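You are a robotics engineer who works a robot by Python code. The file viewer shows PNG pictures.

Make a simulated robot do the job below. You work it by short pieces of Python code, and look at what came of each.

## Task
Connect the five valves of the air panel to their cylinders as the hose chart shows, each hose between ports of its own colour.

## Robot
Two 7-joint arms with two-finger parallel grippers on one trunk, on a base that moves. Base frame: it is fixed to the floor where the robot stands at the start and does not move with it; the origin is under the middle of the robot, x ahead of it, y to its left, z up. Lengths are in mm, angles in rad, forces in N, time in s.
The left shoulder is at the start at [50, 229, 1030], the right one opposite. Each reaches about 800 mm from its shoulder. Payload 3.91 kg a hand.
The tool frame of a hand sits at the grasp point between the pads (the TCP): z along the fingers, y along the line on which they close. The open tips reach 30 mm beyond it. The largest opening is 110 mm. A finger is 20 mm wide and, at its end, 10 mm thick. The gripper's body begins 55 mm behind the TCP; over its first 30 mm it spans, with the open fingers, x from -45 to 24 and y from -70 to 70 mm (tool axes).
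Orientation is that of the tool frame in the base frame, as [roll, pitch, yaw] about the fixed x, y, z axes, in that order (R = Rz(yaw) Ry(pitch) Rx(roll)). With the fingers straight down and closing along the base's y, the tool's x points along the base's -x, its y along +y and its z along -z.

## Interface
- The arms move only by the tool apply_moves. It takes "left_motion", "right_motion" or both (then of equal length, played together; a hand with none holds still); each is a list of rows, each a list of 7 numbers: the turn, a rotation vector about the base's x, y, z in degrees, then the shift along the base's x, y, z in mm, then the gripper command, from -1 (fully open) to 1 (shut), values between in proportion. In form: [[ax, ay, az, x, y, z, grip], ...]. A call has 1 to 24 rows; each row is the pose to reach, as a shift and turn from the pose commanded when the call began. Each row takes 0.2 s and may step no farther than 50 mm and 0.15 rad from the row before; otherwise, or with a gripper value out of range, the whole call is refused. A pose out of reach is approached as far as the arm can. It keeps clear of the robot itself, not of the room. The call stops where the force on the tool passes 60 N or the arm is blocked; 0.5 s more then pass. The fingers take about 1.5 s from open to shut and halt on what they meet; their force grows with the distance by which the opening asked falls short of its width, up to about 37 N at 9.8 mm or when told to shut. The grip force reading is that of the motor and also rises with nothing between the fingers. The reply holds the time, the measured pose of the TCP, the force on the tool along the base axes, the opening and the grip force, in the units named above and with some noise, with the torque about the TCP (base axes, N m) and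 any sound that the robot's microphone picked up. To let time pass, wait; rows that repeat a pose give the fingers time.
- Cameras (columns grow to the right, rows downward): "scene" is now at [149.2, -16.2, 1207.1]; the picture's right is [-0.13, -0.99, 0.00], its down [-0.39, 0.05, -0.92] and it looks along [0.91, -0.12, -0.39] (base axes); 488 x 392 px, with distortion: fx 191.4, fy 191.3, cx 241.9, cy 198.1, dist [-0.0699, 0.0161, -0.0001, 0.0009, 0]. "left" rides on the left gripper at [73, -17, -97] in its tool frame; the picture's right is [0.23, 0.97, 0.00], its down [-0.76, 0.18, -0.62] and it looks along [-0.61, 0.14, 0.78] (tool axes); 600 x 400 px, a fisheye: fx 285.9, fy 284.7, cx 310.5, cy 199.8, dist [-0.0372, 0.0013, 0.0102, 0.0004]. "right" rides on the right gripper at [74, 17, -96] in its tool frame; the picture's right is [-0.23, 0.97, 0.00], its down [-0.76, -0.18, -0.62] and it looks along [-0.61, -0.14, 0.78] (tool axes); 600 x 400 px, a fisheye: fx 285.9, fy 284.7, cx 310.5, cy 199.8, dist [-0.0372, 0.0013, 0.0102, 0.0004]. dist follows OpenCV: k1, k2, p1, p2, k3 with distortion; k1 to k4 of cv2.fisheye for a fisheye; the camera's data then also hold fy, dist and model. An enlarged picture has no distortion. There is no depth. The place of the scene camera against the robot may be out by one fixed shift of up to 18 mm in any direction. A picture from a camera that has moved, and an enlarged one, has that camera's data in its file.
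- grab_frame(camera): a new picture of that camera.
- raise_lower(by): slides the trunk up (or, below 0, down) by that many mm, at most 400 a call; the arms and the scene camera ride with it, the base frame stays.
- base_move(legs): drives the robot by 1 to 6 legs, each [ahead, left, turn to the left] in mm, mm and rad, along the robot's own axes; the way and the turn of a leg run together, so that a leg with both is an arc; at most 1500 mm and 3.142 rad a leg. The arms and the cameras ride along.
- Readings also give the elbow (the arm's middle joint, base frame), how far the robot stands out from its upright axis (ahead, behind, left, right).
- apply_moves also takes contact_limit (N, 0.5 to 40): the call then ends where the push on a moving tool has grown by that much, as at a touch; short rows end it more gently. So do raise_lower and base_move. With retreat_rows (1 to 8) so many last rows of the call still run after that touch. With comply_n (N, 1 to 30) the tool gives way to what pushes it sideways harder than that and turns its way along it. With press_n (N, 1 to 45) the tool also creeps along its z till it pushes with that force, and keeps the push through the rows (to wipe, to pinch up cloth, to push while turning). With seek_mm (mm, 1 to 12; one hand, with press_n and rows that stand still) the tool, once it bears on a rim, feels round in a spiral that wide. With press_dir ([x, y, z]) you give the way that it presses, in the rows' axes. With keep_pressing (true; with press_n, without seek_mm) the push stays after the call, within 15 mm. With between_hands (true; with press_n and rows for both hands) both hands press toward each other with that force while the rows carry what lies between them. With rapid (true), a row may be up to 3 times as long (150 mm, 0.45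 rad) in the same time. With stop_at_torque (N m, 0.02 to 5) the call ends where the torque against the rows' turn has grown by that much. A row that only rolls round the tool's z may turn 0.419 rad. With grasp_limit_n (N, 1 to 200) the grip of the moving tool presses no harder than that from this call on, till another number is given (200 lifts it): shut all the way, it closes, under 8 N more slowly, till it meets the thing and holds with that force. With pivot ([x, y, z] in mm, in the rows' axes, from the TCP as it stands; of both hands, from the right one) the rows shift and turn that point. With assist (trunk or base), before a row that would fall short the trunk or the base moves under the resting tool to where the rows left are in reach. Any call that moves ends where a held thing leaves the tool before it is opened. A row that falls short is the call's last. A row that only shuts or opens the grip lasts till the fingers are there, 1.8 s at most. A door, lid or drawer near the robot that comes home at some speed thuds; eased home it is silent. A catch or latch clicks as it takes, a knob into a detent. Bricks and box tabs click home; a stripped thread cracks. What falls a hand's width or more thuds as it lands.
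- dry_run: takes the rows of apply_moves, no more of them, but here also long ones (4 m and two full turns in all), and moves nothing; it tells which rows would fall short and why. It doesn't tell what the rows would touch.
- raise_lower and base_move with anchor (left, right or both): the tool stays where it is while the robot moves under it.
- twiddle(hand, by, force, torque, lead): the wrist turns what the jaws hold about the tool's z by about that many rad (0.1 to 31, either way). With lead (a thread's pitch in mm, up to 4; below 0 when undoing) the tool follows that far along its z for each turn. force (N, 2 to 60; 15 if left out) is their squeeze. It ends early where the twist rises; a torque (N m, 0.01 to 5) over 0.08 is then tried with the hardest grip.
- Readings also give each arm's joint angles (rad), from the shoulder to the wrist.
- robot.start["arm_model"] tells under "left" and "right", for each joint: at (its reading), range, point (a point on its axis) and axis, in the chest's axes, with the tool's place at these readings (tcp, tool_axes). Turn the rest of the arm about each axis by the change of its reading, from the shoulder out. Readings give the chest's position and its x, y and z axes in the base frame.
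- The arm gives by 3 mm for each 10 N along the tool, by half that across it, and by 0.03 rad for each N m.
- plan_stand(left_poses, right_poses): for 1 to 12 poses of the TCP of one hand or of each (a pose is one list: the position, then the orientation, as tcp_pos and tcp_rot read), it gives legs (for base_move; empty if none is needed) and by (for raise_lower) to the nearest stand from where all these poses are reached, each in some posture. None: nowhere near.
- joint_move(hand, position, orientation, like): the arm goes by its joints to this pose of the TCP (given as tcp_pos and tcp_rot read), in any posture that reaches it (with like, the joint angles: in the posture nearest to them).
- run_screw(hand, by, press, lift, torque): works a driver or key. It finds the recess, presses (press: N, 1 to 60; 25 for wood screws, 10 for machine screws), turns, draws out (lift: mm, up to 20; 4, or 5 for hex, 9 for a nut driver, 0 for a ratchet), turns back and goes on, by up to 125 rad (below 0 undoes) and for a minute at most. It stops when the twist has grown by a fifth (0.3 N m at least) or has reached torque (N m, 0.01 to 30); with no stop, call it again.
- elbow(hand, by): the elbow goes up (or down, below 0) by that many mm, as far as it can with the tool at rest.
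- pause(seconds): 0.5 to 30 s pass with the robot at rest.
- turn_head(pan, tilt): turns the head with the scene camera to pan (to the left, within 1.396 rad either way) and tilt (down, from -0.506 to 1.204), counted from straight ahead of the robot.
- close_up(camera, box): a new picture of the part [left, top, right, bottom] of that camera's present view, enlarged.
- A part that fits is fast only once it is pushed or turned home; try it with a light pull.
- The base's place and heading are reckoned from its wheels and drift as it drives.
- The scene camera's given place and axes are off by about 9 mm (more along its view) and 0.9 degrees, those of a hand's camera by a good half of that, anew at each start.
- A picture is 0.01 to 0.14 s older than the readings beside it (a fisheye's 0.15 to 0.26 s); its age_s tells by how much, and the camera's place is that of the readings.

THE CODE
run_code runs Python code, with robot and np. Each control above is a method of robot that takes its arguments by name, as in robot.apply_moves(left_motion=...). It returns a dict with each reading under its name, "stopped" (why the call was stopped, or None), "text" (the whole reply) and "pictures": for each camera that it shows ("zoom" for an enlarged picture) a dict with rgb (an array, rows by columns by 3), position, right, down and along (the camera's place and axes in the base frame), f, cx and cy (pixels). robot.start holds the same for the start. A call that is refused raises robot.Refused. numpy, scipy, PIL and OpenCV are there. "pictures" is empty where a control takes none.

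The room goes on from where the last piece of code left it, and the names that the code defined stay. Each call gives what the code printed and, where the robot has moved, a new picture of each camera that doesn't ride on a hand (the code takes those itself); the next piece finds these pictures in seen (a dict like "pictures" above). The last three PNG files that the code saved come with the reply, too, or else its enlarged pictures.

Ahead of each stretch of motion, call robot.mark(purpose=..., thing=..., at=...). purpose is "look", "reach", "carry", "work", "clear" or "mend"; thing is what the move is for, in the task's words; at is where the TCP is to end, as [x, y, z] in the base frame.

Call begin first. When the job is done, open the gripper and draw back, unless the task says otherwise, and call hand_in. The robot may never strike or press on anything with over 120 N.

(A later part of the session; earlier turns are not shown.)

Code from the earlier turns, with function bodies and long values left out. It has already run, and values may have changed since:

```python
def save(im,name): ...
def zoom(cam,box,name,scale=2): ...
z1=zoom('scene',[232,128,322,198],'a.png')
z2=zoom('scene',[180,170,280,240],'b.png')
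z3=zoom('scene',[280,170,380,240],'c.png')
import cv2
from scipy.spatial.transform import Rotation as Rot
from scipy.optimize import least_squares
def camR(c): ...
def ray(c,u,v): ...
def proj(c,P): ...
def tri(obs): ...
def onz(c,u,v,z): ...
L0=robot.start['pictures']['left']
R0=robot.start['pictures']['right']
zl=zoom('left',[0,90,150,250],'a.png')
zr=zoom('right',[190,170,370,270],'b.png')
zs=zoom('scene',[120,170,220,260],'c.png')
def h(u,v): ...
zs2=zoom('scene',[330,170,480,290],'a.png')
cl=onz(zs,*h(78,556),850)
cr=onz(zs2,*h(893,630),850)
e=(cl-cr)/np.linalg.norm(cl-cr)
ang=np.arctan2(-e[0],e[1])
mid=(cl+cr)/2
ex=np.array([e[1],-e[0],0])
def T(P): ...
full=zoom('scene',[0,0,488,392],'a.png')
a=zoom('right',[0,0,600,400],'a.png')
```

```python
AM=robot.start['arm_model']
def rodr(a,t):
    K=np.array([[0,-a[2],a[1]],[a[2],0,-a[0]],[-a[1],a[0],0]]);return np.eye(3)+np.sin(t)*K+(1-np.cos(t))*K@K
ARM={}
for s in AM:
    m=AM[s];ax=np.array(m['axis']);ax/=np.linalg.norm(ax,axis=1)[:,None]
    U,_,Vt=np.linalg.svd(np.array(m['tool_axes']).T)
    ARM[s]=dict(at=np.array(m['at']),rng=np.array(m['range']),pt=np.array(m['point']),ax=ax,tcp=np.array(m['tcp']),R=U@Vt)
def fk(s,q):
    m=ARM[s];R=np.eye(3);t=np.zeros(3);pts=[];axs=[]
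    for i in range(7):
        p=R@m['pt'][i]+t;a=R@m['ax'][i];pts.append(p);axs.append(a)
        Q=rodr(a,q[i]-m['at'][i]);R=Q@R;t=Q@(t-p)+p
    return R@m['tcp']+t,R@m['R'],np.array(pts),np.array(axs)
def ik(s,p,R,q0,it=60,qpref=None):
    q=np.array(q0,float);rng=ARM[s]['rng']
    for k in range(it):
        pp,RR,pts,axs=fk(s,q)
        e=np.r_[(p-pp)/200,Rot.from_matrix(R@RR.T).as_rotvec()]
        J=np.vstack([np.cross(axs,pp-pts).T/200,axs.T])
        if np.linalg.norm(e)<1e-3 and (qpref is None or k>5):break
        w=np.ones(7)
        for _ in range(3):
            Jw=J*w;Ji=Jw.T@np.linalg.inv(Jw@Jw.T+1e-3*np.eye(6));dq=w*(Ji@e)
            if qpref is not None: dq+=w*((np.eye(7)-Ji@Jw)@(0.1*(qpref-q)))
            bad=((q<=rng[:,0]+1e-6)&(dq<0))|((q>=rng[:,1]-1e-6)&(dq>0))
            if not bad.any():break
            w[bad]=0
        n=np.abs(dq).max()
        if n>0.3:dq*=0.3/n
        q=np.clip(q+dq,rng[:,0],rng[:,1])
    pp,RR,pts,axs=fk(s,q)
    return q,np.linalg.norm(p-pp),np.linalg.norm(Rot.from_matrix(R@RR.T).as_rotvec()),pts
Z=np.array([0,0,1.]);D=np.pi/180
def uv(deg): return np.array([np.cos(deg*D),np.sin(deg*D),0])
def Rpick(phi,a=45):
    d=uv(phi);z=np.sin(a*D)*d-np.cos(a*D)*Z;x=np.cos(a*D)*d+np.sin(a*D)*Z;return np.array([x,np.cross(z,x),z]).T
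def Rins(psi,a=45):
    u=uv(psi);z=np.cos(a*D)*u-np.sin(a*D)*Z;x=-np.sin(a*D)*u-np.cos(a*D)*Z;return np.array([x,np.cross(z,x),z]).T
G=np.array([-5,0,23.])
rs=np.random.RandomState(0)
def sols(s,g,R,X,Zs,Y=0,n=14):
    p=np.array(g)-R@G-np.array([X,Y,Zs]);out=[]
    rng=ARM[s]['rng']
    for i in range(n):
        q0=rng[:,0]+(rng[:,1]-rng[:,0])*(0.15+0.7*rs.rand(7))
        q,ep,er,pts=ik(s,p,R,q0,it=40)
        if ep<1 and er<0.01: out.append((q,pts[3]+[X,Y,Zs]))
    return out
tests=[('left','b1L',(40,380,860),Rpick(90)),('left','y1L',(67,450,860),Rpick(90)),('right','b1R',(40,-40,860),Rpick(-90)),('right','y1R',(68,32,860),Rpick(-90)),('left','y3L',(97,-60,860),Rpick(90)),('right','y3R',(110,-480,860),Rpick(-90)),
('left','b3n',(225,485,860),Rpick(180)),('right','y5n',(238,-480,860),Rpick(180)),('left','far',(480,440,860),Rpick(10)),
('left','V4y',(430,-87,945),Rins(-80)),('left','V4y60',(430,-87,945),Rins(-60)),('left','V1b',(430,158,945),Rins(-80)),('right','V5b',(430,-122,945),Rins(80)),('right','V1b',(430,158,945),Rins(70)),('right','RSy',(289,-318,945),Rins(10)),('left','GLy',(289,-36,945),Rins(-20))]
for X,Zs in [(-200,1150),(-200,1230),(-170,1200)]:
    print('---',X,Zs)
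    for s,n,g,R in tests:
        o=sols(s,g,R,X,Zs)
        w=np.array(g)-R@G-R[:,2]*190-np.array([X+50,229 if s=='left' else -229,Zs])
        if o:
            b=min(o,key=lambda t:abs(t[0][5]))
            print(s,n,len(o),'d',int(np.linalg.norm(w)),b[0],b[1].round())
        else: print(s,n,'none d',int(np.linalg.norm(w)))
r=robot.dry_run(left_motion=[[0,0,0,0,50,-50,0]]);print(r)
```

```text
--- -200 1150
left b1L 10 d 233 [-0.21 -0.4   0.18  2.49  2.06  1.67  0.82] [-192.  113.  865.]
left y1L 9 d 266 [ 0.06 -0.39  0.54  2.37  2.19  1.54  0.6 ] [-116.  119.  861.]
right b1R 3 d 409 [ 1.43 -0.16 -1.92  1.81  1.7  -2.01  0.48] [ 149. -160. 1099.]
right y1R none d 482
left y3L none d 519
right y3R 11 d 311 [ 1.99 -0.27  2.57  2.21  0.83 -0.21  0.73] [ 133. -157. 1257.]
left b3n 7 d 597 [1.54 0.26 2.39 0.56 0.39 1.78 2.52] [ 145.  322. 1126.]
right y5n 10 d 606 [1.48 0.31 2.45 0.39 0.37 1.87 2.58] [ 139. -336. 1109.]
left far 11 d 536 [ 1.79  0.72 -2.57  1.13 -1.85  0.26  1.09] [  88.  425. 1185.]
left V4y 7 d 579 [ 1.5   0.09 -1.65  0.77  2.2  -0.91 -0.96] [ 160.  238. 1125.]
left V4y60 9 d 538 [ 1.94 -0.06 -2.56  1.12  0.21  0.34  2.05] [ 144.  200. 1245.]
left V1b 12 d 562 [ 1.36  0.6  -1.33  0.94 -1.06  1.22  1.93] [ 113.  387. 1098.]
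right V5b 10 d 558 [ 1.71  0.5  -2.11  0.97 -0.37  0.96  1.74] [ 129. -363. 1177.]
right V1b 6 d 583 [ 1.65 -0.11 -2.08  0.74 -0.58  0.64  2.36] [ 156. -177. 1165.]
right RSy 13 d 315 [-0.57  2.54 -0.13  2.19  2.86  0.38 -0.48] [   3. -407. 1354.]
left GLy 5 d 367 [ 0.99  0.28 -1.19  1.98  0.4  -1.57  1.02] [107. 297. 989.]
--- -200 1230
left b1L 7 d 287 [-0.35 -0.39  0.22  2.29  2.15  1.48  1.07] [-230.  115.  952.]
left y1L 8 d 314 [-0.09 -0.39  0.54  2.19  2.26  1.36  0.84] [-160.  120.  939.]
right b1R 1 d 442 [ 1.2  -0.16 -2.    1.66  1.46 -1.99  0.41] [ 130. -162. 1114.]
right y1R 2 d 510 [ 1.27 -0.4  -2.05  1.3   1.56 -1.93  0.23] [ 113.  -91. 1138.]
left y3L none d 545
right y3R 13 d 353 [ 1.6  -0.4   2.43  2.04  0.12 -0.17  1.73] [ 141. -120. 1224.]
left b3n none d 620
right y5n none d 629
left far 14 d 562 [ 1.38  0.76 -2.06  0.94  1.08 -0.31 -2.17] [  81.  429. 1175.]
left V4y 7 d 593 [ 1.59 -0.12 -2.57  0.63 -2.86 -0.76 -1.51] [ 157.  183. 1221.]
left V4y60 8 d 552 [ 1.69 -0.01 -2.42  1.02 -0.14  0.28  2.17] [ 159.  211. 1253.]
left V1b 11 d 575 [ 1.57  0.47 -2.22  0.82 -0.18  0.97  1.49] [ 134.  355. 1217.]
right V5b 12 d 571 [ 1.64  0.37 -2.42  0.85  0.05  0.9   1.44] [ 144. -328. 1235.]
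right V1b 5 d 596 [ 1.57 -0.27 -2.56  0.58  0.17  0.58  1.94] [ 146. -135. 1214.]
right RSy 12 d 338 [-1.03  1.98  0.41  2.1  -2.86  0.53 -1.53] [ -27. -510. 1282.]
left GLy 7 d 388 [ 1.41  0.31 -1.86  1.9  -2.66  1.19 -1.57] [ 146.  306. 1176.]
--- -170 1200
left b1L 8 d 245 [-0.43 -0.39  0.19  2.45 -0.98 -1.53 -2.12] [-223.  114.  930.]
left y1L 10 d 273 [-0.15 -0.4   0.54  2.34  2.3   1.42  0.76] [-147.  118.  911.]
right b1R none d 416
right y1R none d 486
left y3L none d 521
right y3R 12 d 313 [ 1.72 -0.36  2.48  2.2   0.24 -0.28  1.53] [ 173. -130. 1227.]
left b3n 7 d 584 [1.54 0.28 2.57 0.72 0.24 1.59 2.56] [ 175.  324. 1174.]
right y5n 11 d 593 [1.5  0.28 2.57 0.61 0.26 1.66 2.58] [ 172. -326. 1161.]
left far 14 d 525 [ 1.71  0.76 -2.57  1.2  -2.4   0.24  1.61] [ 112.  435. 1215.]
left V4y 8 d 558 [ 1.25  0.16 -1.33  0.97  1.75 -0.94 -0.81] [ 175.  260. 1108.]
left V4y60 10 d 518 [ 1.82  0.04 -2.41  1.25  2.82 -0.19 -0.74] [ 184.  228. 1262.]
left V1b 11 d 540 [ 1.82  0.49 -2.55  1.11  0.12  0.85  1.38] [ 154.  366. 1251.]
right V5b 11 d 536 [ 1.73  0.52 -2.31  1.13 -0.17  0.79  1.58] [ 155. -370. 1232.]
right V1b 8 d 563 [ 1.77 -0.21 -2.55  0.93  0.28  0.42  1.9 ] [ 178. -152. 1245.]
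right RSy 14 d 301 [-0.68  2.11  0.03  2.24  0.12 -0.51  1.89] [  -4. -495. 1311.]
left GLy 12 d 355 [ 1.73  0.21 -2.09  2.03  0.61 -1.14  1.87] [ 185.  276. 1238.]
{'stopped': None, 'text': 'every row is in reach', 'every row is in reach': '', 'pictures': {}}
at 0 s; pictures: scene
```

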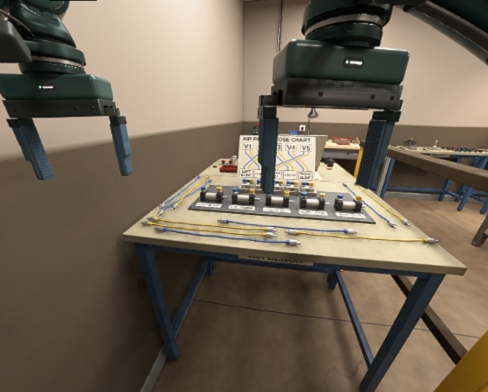

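```python
tgt=mid-195*ex
robot.mark(purpose='reach',thing='air panel',at=[float(tgt[0]+280),float(tgt[1]-215),1339.])
r=robot.raise_lower(by=170)
x0,y0,h0=r['robot x, y, heading'];th=ang-h0
dl=rodr(Z,-h0-th/2)@np.array([tgt[0]-x0,tgt[1]-y0,0])/np.sinc(th/2/np.pi)
print(dl,th)
r=robot.base_move(legs=[[float(dl[0]),float(dl[1]),float(th)]])
print(r['text'])
r=robot.turn_head(pan=0,tilt=0.9)
print(r['text'])
```

```text
[405.99 -56.54   0.  ] -0.3034953071778424
clock: 5.3
left_tcp_pos: [865.6, -67.0, 1334.3]
left_tcp_rot: [-3.141, 0.002, 2.838]
left_wrist_force: [0.2, 0.8, -0.5]
left_torque: [-0.05, -0.01, 0.0]
left_gripper_width: 109.8
left_grasp_force: 0.1
left_joint angles: [2.321, 0.548, -1.67, 1.288, 2.135, -2.018, 0.838]
left_elbow: [740.2, 167.4, 1384.9]
right_tcp_pos: [664.7, -331.1, 1338.6]
right_tcp_rot: [3.139, 0.0, 2.835]
right_wrist_force: [-0.5, 1.5, -0.3]
right_torque: [0.0, -0.03, 0.0]
right_gripper_width: 110.1
right_grasp_force: 0.0
right_joint angles: [2.321, 0.56, -1.41, 1.641, -0.827, 2.018, -1.829]
right_elbow: [514.3, -548.6, 1386.0]
trunk travel left (down, up): [-418.0, 85.0]
robot x, y, heading: [386.1, -113.5, -0.304]
stands out: [490.0, 295.0, 440.0, 442.0]
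chest position: [387.3, -112.1, 1198.4]
chest axes: [[0.9541, -0.2995, 0.001], [0.2995, 0.9541, -0.0003], [-0.0009, 0.0006, 1.0]]
head pan, tilt: [-0.134, 0.401]
clock: 6.6
left_tcp_pos: [868.1, -68.7, 1333.1]
left_tcp_rot: [-3.141, 0.0, 2.838]
left_wrist_force: [-0.1, -0.2, 0.6]
left_torque: [0.02, 0.03, 0.01]
left_gripper_width: 109.8
left_grasp_force: 0.0
left_joint angles: [2.321, 0.548, -1.67, 1.288, 2.133, -2.018, 0.838]
left_elbow: [741.5, 166.5, 1383.5]
right_tcp_pos: [665.9, -331.8, 1338.0]
right_tcp_rot: [3.139, -0.001, 2.835]
right_wrist_force: [0.0, -0.6, -0.2]
right_torque: [-0.01, 0.03, 0.01]
right_gripper_width: 110.1
right_grasp_force: 0.1
right_joint angles: [2.321, 0.56, -1.41, 1.641, -0.827, 2.018, -1.829]
right_elbow: [514.3, -548.6, 1386.0]
trunk travel left (down, up): [-418.0, 85.0]
robot x, y, heading: [390.4, -112.7, -0.299]
stands out: [491.0, 295.0, 439.0, 442.0]
chest position: [389.1, -114.1, 1197.8]
chest axes: [[0.954, -0.2997, 0.0], [0.2997, 0.954, 0.0], [0.0, 0.0, 1.0]]
head pan, tilt: [0.0, 0.899]
at 7 s; pictures: scene
```

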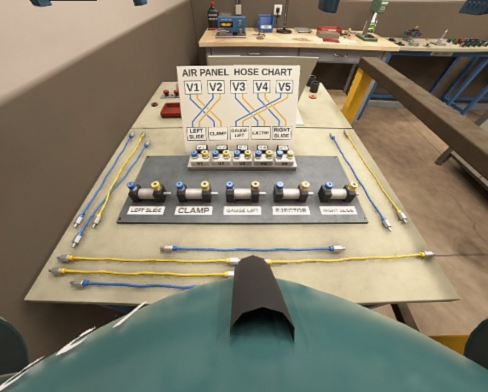

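```python
c1=zoom('scene',[170,60,310,172],'a.png')
c2=zoom('scene',[180,120,300,215],'b.png')
c3=zoom('scene',[50,120,190,260],'c.png')
for c in (c1,c2,c3): print({k:v for k,v in c.items() if k!='rgb'})
```

```text
{'position': array([ 507.3, -151.2, 1319.9]), 'right': array([-0.3 , -0.95,  0.  ]), 'down': array([-0.75,  0.23, -0.62]), 'along': array([ 0.59, -0.19, -0.78]), 'f': 634.6, 'cx': 251.2, 'cy': 478.1, 'age_s': 0.02}
{'position': array([ 507.3, -151.2, 1319.9]), 'right': array([-0.3 , -0.95,  0.  ]), 'down': array([-0.75,  0.23, -0.62]), 'along': array([ 0.59, -0.19, -0.78]), 'f': 764.4, 'cx': 252.0, 'cy': 320.7, 'age_s': 0.02}
{'position': array([ 507.3, -151.2, 1319.9]), 'right': array([-0.3 , -0.95,  0.  ]), 'down': array([-0.75,  0.23, -0.62]), 'along': array([ 0.59, -0.19, -0.78]), 'f': 500.0, 'cx': 580.9, 'cy': 218.5, 'age_s': 0.02}
at 7 s; pictures: a.png, b.png, c.png
```

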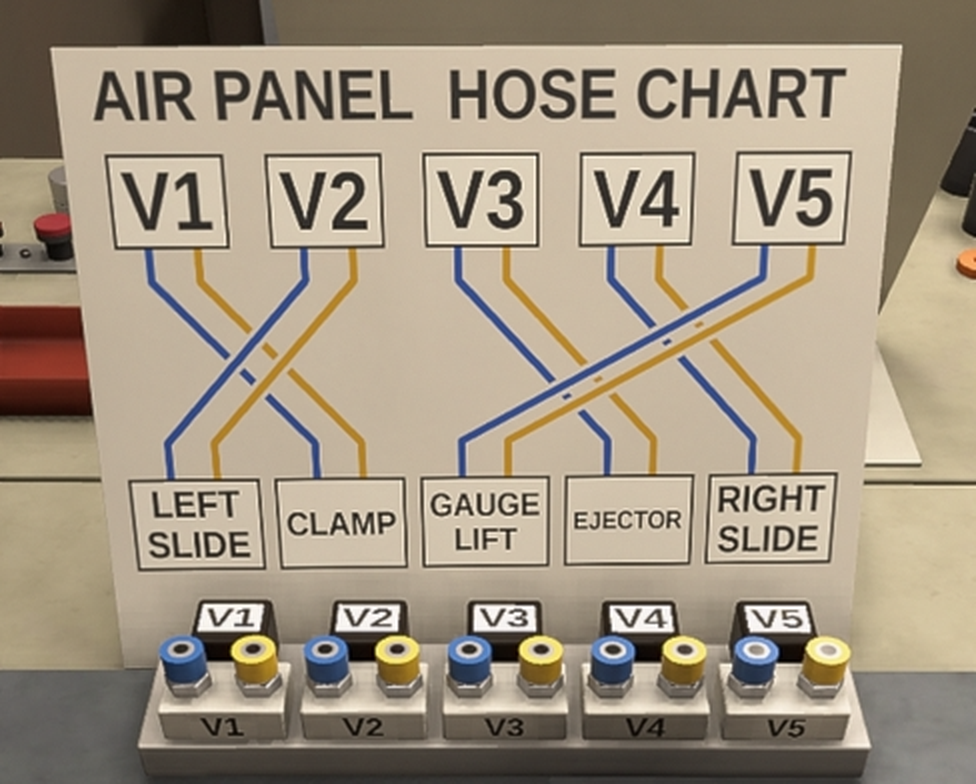

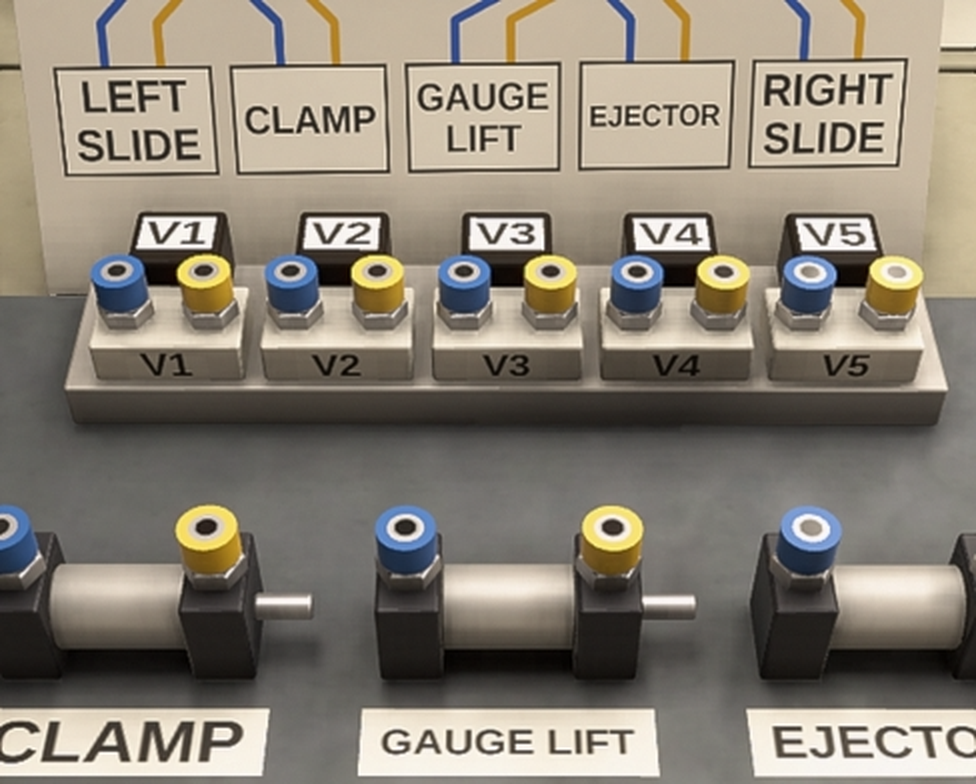

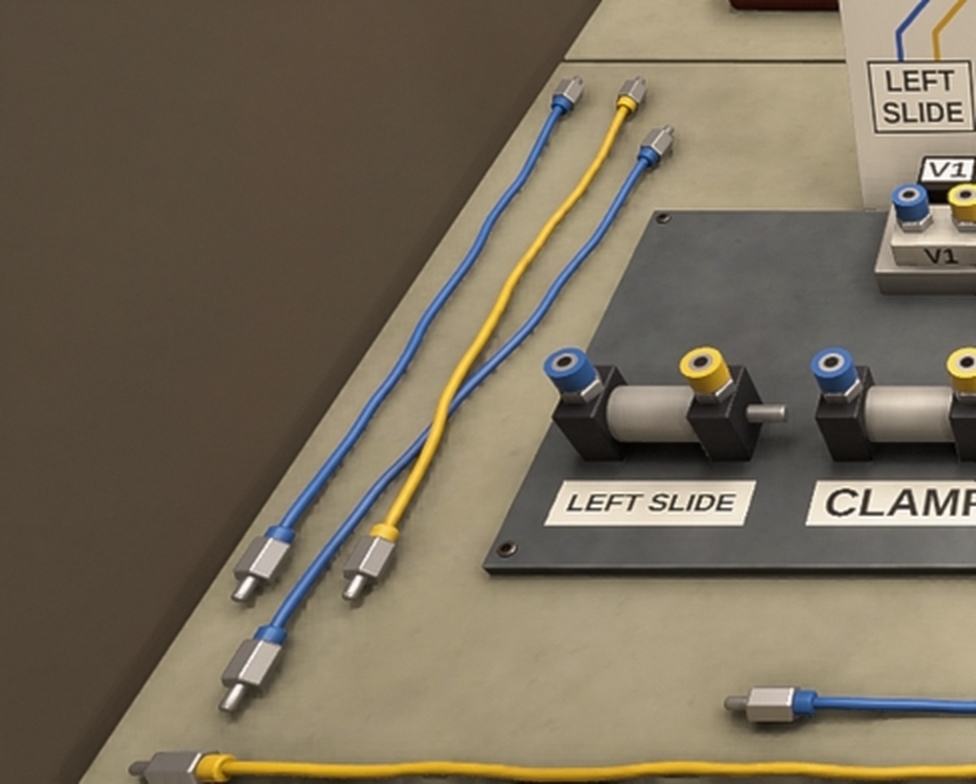

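```python
WR=np.array([ex,e,Z]).T;WO=np.array([mid[0],mid[1],0.])
def toW(p): return (np.array(p,float)-WO)@WR
def toB(p): return WO+np.array(p,float)@WR.T
def camW(c):
    d=dict(c);d['position']=toW(c['position'])
    for k in('right','down','along'): d[k]=np.array(c[k])@WR
    U,_,Vt=np.linalg.svd(camR(d));M=U@Vt;d['right'],d['down'],d['along']=M.T
    return d
def grab(cam): return camW(robot.grab_frame(camera=cam)['pictures'][cam])
def cu(cam,box): return camW(robot.close_up(camera=cam,box=[float(b) for b in box])['pictures']['zoom'])
def look(cam,P,half=None,base=None):
    base=base or grab(cam);u,v=proj(base,P)[0]
    Wd,Hh=(488,392) if cam=='scene' else (600,400)
    hw=half or (40 if cam=='scene' else 50);hh=hw*(392/488 if cam=='scene' else 1)
    u=np.clip(u,hw,Wd-hw);v=np.clip(v,hh,Hh-hh)
    return cu(cam,[round(u-hw),round(v-hh),round(u+hw),round(v+hh)])
def ortho(c,x0,x1,y0,y1,z,res=0.5):
    xs=np.arange(x1,x0,-res);ys=np.arange(y1,y0,-res)
    X,Y=np.meshgrid(xs,ys,indexing='ij');P=np.stack([X.ravel(),Y.ravel(),np.full(X.size,z)],1)
    u=proj(c,P).reshape(len(xs),len(ys),2).astype(np.float32)
    return cv2.remap(c['rgb'],u[...,0],u[...,1],cv2.INTER_CUBIC)
def up(im,s=2): return cv2.resize(im,None,fx=s,fy=s,interpolation=cv2.INTER_CUBIC)
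PN=['V1b','V1y','V2b','V2y','V3b','V3y','V4b','V4y','V5b','V5y','LSb','LSy','CLb','CLy','GLb','GLy','EJb','EJy','RSb','RSy']
P0={n:np.array([430,157.5-35*i,928.]) for i,n in enumerate(PN[:10])}
for i,n in enumerate(PN[10:]): P0[n]=np.array([289,315-140*(i//2)-70*(i%2),928.])
S1=grab('scene');print(S1['position'],S1['along'])
tiles=[];SP={}
for n in PN:
    c=look('scene',P0[n],base=S1);SP[n]=c
    p=P0[n];tiles.append(ortho(c,p[0]-30,p[0]+30,p[1]-25,p[1]+25,928,0.25))
save(np.vstack([np.hstack(tiles[i*5:i*5+5]) for i in range(4)]),'a.png')
Lw=cu('left',[0,0,600,400]);Rw=cu('right',[0,0,600,400])
save(up(Lw['rgb']),'b.png');save(up(Rw['rgb']),'c.png')
```

```text
[ -74.49    0.93 1319.9 ] [ 0.62 -0.   -0.78]
at 7 s; pictures: a.png, b.png, c.png
```

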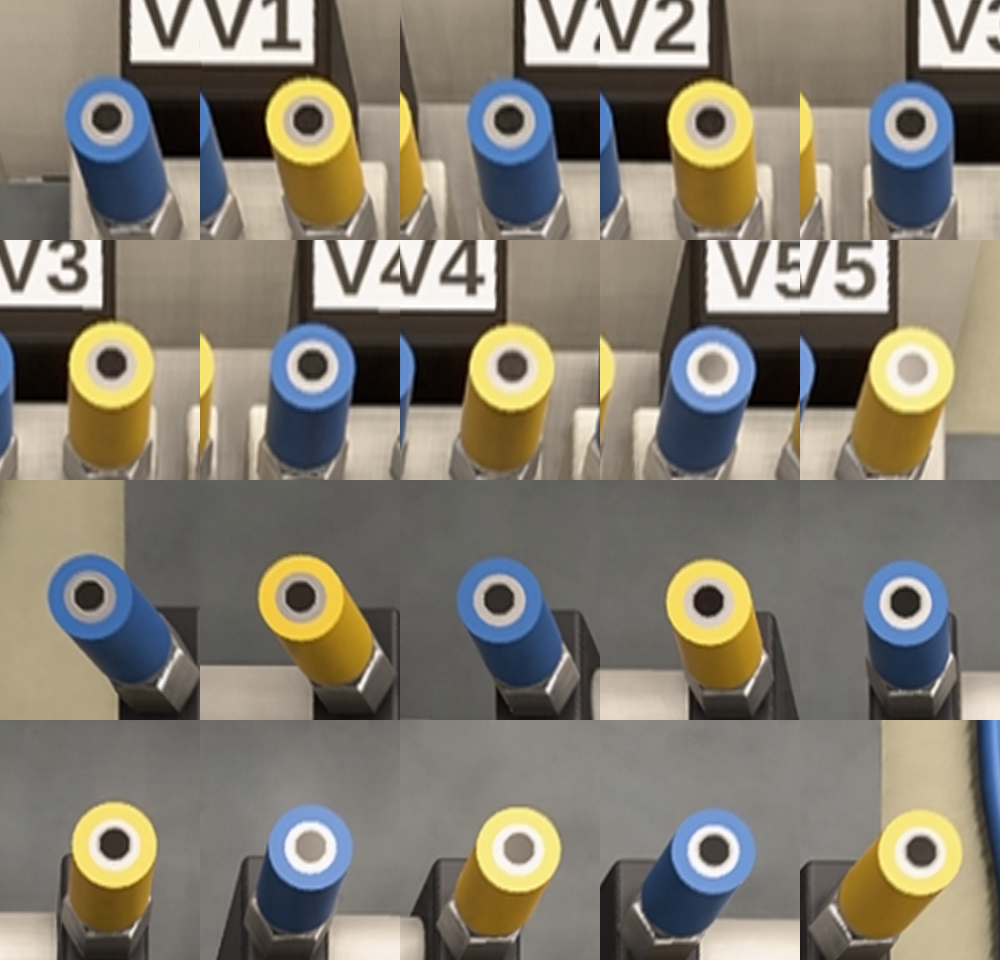

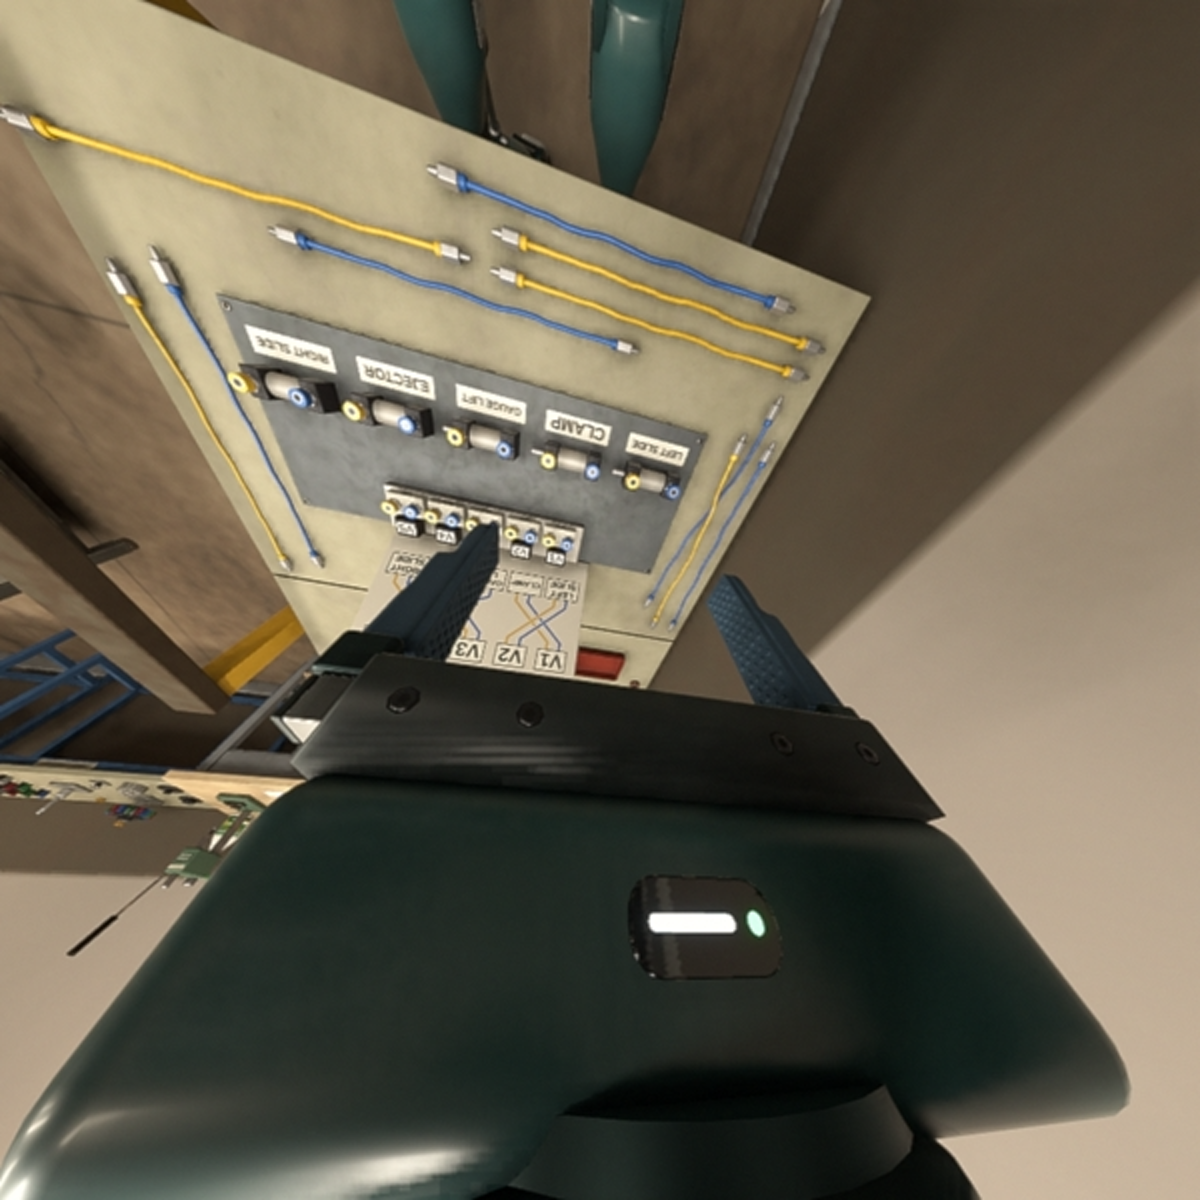

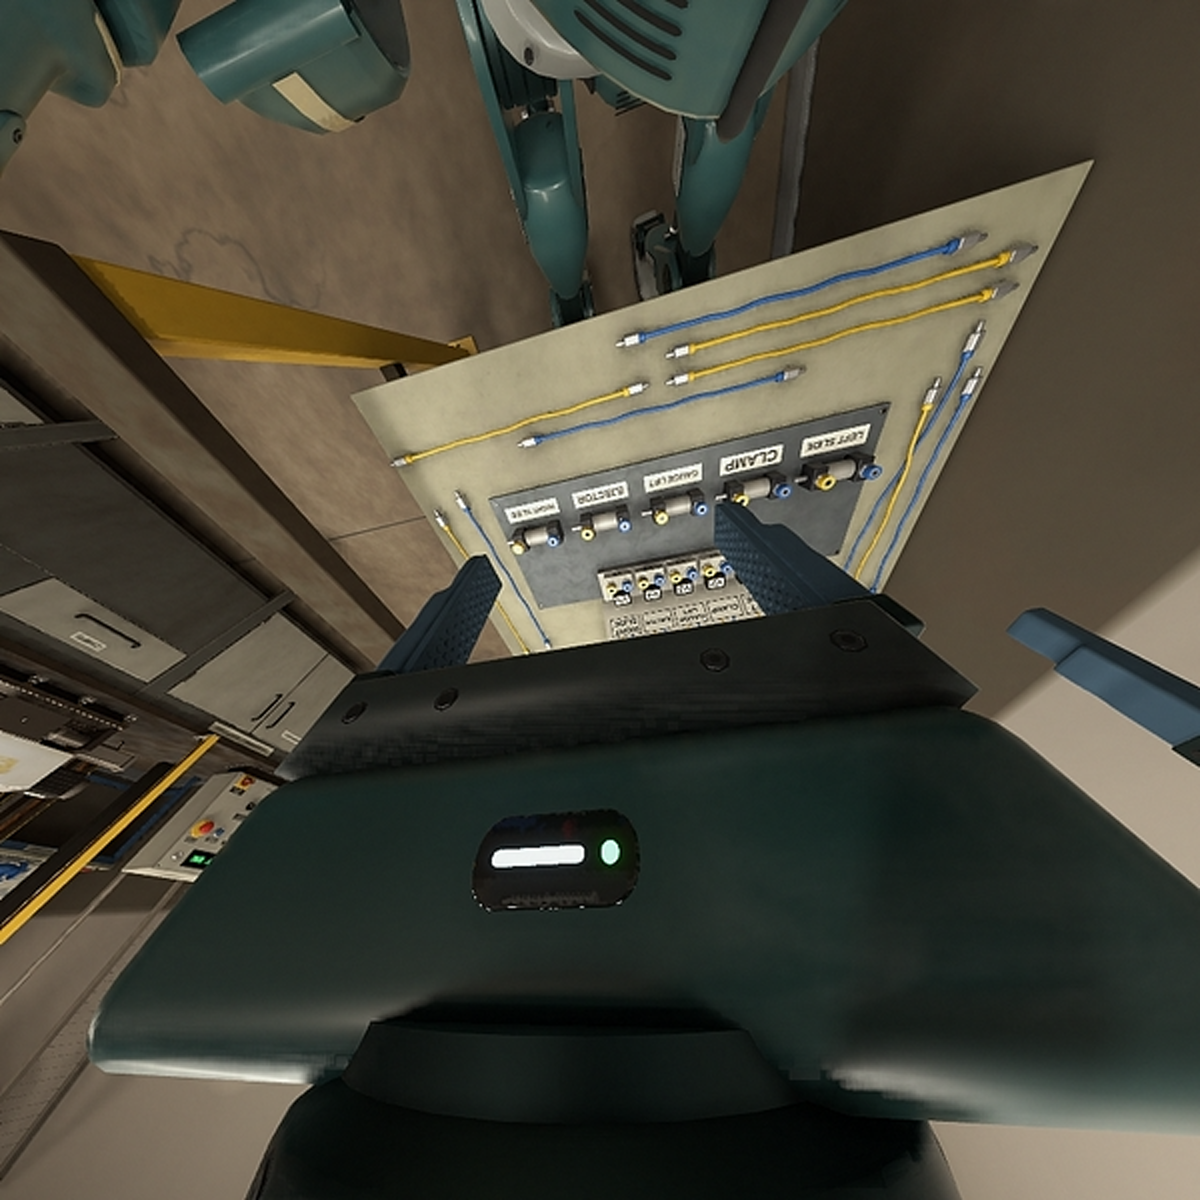

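```python
def colmap(im,col):
    f=im.astype(np.float32);s=f.sum(2)+30
    return np.clip(((f[...,2]-f[...,0])/s+0.03)/0.15,0,1) if col=='b' else np.clip(((0.5*(f[...,0]+f[...,1])-f[...,2])/s-0.06)/0.10,0,1)
def findport(c,p,col,win=14,res=0.2):
    hw=win+12
    im=ortho(c,p[0]-hw,p[0]+hw,p[1]-hw,p[1]+hw,p[2],res);m=colmap(im,col)
    n=int(10/res);yy,xx=np.mgrid[-n:n+1,-n:n+1]*res;rr=np.hypot(xx,yy)
    t=np.zeros_like(rr,np.float32);a=(rr<6.0);b=(rr>6.8)&(rr<9.8);t[a]=-1/a.sum();t[b]=1/b.sum()
    sc=cv2.filter2D(m,-1,t,borderType=cv2.BORDER_CONSTANT);k=int(12/res);sc[:k]=0;sc[-k:]=0;sc[:,:k]=0;sc[:,-k:]=0
    i,j=np.unravel_index(sc.argmax(),sc.shape);s=sc[i,j];ci,cj=float(i),float(j)
    I,J=np.mgrid[:m.shape[0],:m.shape[1]]
    for _ in range(4):
        rr=np.hypot(I-ci,J-cj)*res;lv=np.median(m[(rr>7.5)&(rr<9.5)]);w=np.clip(1.5-2*m/max(lv,0.2),0,1)*(rr<8.3)
        if w.sum()<1:break
        ci,cj=(w*I).sum()/w.sum(),(w*J).sum()/w.sum()
    q=np.array([p[0]+hw-ci*res,p[1]+hw-cj*res,p[2]])
    cv2.circle(im,(int(cj*16),int(ci*16)),int(6.4/res*16),(255,0,0),1,cv2.LINE_AA,4)
    k=int(13/res);i,j=int(np.clip(ci,k,im.shape[0]-k)),int(np.clip(cj,k,im.shape[1]-k))
    return q,float(s),im[i-k:i+k,j-k:j+k]
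OBS=[]  # (camera name, view id, camera dict, port, direction in camera axes)
def addobs(cam,vid,c,n,q):
    d=(q-c['position'])@camR(c);OBS.append((cam,vid,{k:v for k,v in c.items() if k!='rgb'},n,d/np.linalg.norm(d)))
rows=[]
for cam in ['scene','left','right']:
    base=grab(cam);t=[]
    for n in PN:
        c=SP[n] if cam=='scene' else look(cam,P0[n],base=base)
        q,s,im=findport(c,P0[n],n[-1]);t.append(im)
        if s>0.6: addobs(cam,1,c,n,q)
        print(cam,n,q-P0[n],round(s,2))
    rows+= [np.hstack(t[:10]),np.hstack(t[10:])]
save(np.vstack(rows),'a.png')
```

```text
scene V1b [ 0.32 -1.72  0.  ] 0.95
scene V1y [-0.24 -2.03  0.  ] 0.93
scene V2b [-0.26 -2.22  0.  ] 0.95
scene V2y [-0.89 -2.53  0.  ] 0.93
scene V3b [-1.05 -2.59  0.  ] 0.96
scene V3y [-1.14 -2.78  0.  ] 0.95
scene V4b [-1.53 -3.    0.  ] 0.95
scene V4y [-1.84 -2.92  0.  ] 0.98
scene V5b [-2.22 -3.04  0.  ] 0.93
scene V5y [-2.42 -2.87  0.  ] 0.88
scene LSb [0.92 2.61 0.  ] 0.97
scene LSy [ 0.65 -0.13  0.  ] 0.96
scene CLb [0.04 0.23 0.  ] 0.98
scene CLy [-0.51 -2.09  0.  ] 0.97
scene GLb [-0.71 -1.29  0.  ] 0.96
scene GLy [-1.17 -3.5   0.  ] 0.98
scene EJb [-1.78 -2.52  0.  ] 0.9
scene EJy [-2.32 -4.47  0.  ] 0.95
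scene RSb [-2.71 -3.28  0.  ] 0.9
scene RSy [-3.03 -4.97  0.  ] 0.98
left V1b [13.8  5.6  0. ] 0.94
left V1y [13.59  4.28  0.  ] 0.96
left V2b [13.12  2.64  0.  ] 0.94
left V2y [12.93  1.27  0.  ] 0.95
left V3b [ -6.26 -10.01   0.  ] 0.22
left V3y [13.26 -0.54  0.  ] 0.66
left V4b [12.   -3.25  0.  ] 0.92
left V4y [11.52 -4.94  0.  ] 0.91
left V5b [11.13 -6.52  0.  ] 0.9
left V5y [10.92 -8.02  0.  ] 0.85
left LSb [10.55 16.29  0.  ] 0.67
left LSy [ 9.74 11.47  0.  ] 0.99
left CLb [9.13 9.91 0.  ] 0.92
left CLy [8.34 5.07 0.  ] 0.94
left GLb [7.59 3.18 0.  ] 0.93
left GLy [ 6.9  -1.69  0.  ] 0.93
left EJb [ 6.19 -3.7   0.  ] 0.86
left EJy [ 5.46 -8.79  0.  ] 0.8
left RSb [  4.67 -10.86   0.  ] 0.84
left RSy [  3.94 -16.14   0.  ] 0.66
right V1b [  9.2 -13.8   0. ] 0.05
right V1y [ 13.  -13.4   0. ] 0.0
right V2b [ 2.  -5.9  0. ] 0.97
right V2y [ 2.01 -6.53  0.  ] 0.93
right V3b [ 1.79 -7.28  0.  ] 0.96
right V3y [ 1.48 -8.17  0.  ] 0.96
right V4b [ 1.05 -9.13  0.  ] 0.95
right V4y [  0.87 -10.     0.  ] 0.96
right V5b [  0.72 -10.98   0.  ] 0.93
right V5y [  0.29 -12.08   0.  ] 0.95
right LSb [1.5  2.14 0.  ] 0.93
right LSy [ 0.82 -0.68  0.  ] 0.92
right CLb [ 0.29 -0.64  0.  ] 0.97
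right CLy [ 1.16 -5.19  0.  ] 0.68
right GLb [-1.17 -4.23  0.  ] 0.92
right GLy [-1.96 -7.8   0.  ] 0.98
right EJb [-2.67 -8.53  0.  ] 0.9
right EJy [ -3.26 -12.42   0.  ] 0.97
right RSb [ -4.23 -13.54   0.  ] 0.9
right RSy [ -4.8  -17.76   0.  ] 0.35
at 7 s; pictures: a.png
```

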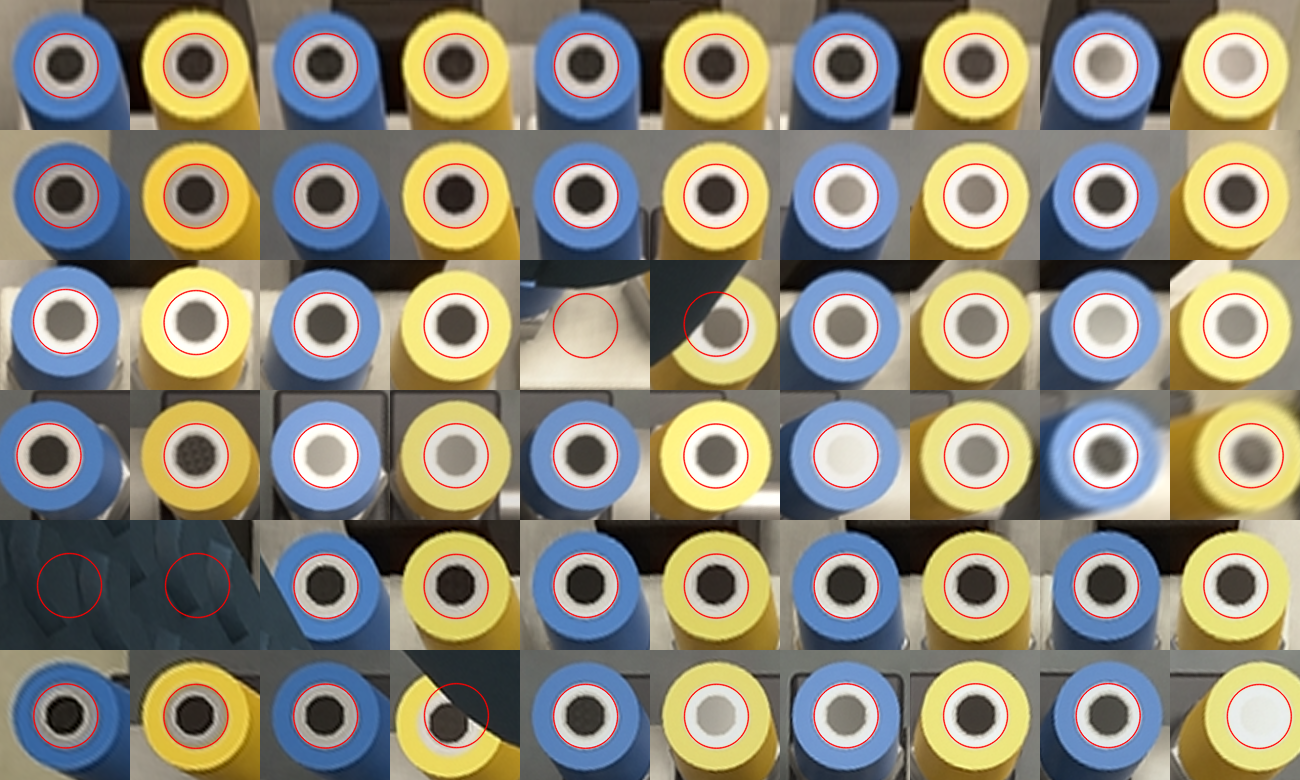

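```python
OBS=[o for o in OBS if (o[0],o[3]) not in [('left','V3y'),('right','CLy'),('left','RSy')]]
for cam,cs in [('scene',[z1,z2,z3]),('left',[L0])]:
    for c0 in cs:
        c=camW(c0)
        for n in PN:
            u,v=proj(c,P0[n])[0]
            if not(8<u<c['rgb'].shape[1]-8 and 8<v<c['rgb'].shape[0]-8):continue
            if cam=='scene':
                q,s,im=findport(c,P0[n],n[-1],win=8)
                if s>0.7: addobs(cam,0,c,n,q)
print(len(OBS))
def panel(x):
    cx,cy,cz,yaw,pv,dv,pc,dc,rd,dz,oy=x[:11];P={}
    for i,n in enumerate(PN[:10]): P[n]=np.array([rd,pv*(2-i//2)+dv*(0.5-i%2)+oy,dz])
    for i,n in enumerate(PN[10:]): P[n]=np.array([0,pc*(2-i//2)+dc*(0.5-i%2),0])
    R=rodr(Z,yaw);return {n:R@p+[cx,cy,cz] for n,p in P.items()}
CI={'scene':0,'left':1,'right':2}
XB=np.r_[289,0,928,0,70,35,140,72,141,0,0,np.zeros(18)]
def bundle(verbose=True,sig_v=0.6):
    global XB,PORT,VIEWE
    vids=sorted({(o[0],o[1]) for o in OBS});vi={v:i for i,v in enumerate(vids)}
    pos=np.array([o[2]['position'] for o in OBS]);Rc=np.array([camR(o[2]) for o in OBS]);d=np.array([o[4] for o in OBS])
    ci=np.array([CI[o[0]] for o in OBS]);ii=np.array([vi[(o[0],o[1])] for o in OBS]);pi=np.array([PN.index(o[3]) for o in OBS])
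    sv=np.array([[6,6,1,0.002,0.002,0.006] if v[1]==0 else [sig_v]*3+[0.0015]*3 for v in vids])
    def res(x,full=False):
        P=panel(x);P=np.array([P[n] for n in PN])[pi];ce=x[11:29].reshape(3,6);ve=x[29:].reshape(-1,6)
        dd=np.einsum('nij,nj->ni',Rc,Rot.from_rotvec(ce[ci,3:]).apply(d));dd=Rot.from_rotvec(ve[ii,3:]).apply(dd)
        o=pos+np.einsum('nij,nj->ni',Rc,ce[ci,:3])+ve[ii,:3]
        e=np.cross(P-o,dd)
        if full:return e
        pr=np.r_[ce[0,:3]/9,ce[0,3:]/0.012,ce[1:,:3].ravel()/3.5,ce[1:,3:].ravel()/0.007]
        e=e/0.25;e=e/np.sqrt(np.sqrt(1+(e**2).sum(1)/4))[:,None]
        return np.r_[e.ravel(),pr,(ve/sv).ravel()]
    s=least_squares(res,np.r_[XB,np.zeros(6*len(vids))],x_scale='jac');XB=s.x[:29];PORT=panel(XB);VIEWE=dict(zip(vids,s.x[29:].reshape(-1,6)))
    if verbose:
        sd=np.sqrt(np.diag(np.linalg.inv(s.jac.T@s.jac)));e=np.linalg.norm(res(s.x,True),axis=1)
        print('panel',XB[:11].round(3),'yaw',XB[3],'\n sd',sd[:11])
        for k,i in CI.items():print(k,XB[11+6*i:14+6*i],XB[14+6*i:17+6*i]/D,'sd',sd[11+6*i:14+6*i],sd[14+6*i:17+6*i]/D)
        for v in vids[-40:]:print(v,(ii==vi[v]).sum(),'rms',np.sqrt((e[ii==vi[v]]**2).mean()).round(2),VIEWE[v][:3],VIEWE[v][3:]/D)
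def fix(cam,c):
    e=XB[11+6*CI[cam]:17+6*CI[cam]];d=dict(c);R=camR(c)
    d['position']=c['position']+R@e[:3];d['right'],d['down'],d['along']=(R@Rot.from_rotvec(e[3:]).as_matrix()).T;return d
bundle()
```

```text
58
panel [292.89   1.49 928.7   -0.01  72.16  36.04 145.29  74.18 144.34   0.94   0.03] yaw -0.009848622950323632 
 sd [3.08 2.58 5.4  0.   0.74 0.38 1.49 0.77 1.51 0.59 0.09]
scene [ -8.97  -1.24 -12.17] [0.19 0.5  0.16] sd [2.71 3.16 2.46] [0.2  0.17 0.16]
left [-1.78 -4.67  0.83] [-0.08  0.15  0.06] sd [2.79 2.63 2.44] [0.22 0.17 0.19]
right [2.21 4.44 0.17] [0.08 0.52 0.13] sd [2.76 2.49 2.36] [0.22 0.18 0.18]
('left', 1) 17 rms 0.08 [-0.08 -0.07 -0.1 ] [ 0.01 -0.    0.  ]
('right', 1) 16 rms 0.09 [0.12 0.04 0.08] [ 0.02 -0.    0.01]
('scene', 0) 5 rms 0.11 [-4.43  2.61  0.  ] [-0.03  0.01 -0.01]
('scene', 1) 20 rms 0.09 [0.01 0.01 0.03] [ 0.01 -0.01 -0.01]
at 7 s; pictures: none, as the robot has not moved
```

```python
def G_(cam): return fix(cam,grab(cam))
def LK(cam,P,half=None,base=None): return fix(cam,look(cam,P,half,base))
def grid(im,x1,y1,res,step=10):
    im=im.copy();H,W_=im.shape[:2]
    for x in np.arange(np.floor(x1/step)*step,x1-H*res,-step):
        i=int(round((x1-x)/res));cv2.line(im,(0,i),(8,i),(255,0,0),1);cv2.putText(im,str(int(x)),(10,i+4),0,0.35,(255,0,0),1)
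    for y in np.arange(np.floor(y1/step)*step,y1-W_*res,-step):
        j=int(round((y1-y)/res));cv2.line(im,(j,0),(j,8),(255,0,0),1)
        if int(y/step)%2==0:cv2.putText(im,str(int(y)),(j-10,20),0,0.35,(255,0,0),1)
    return im
def top(c,x,y,z,hx=40,hy=50,res=0.2,step=10): return grid(ortho(c,x-hx,x+hx,y-hy,y+hy,z,res),x+hx,y+hy,res,step)
t=[]
for cam in ['scene','left','right']:
    t.append(np.hstack([top(LK(cam,p),p[0],p[1],860) for p in [(135,185,860),(135,-240,860)]]))
save(np.vstack(t),'a.png')
Lw=fix('left',cu('left',[0,0,600,400]))
save(top(Lw,330,0,858,380,600,1.0,50),'b.png')
```

```text
at 7 s; pictures: a.png, b.png
```

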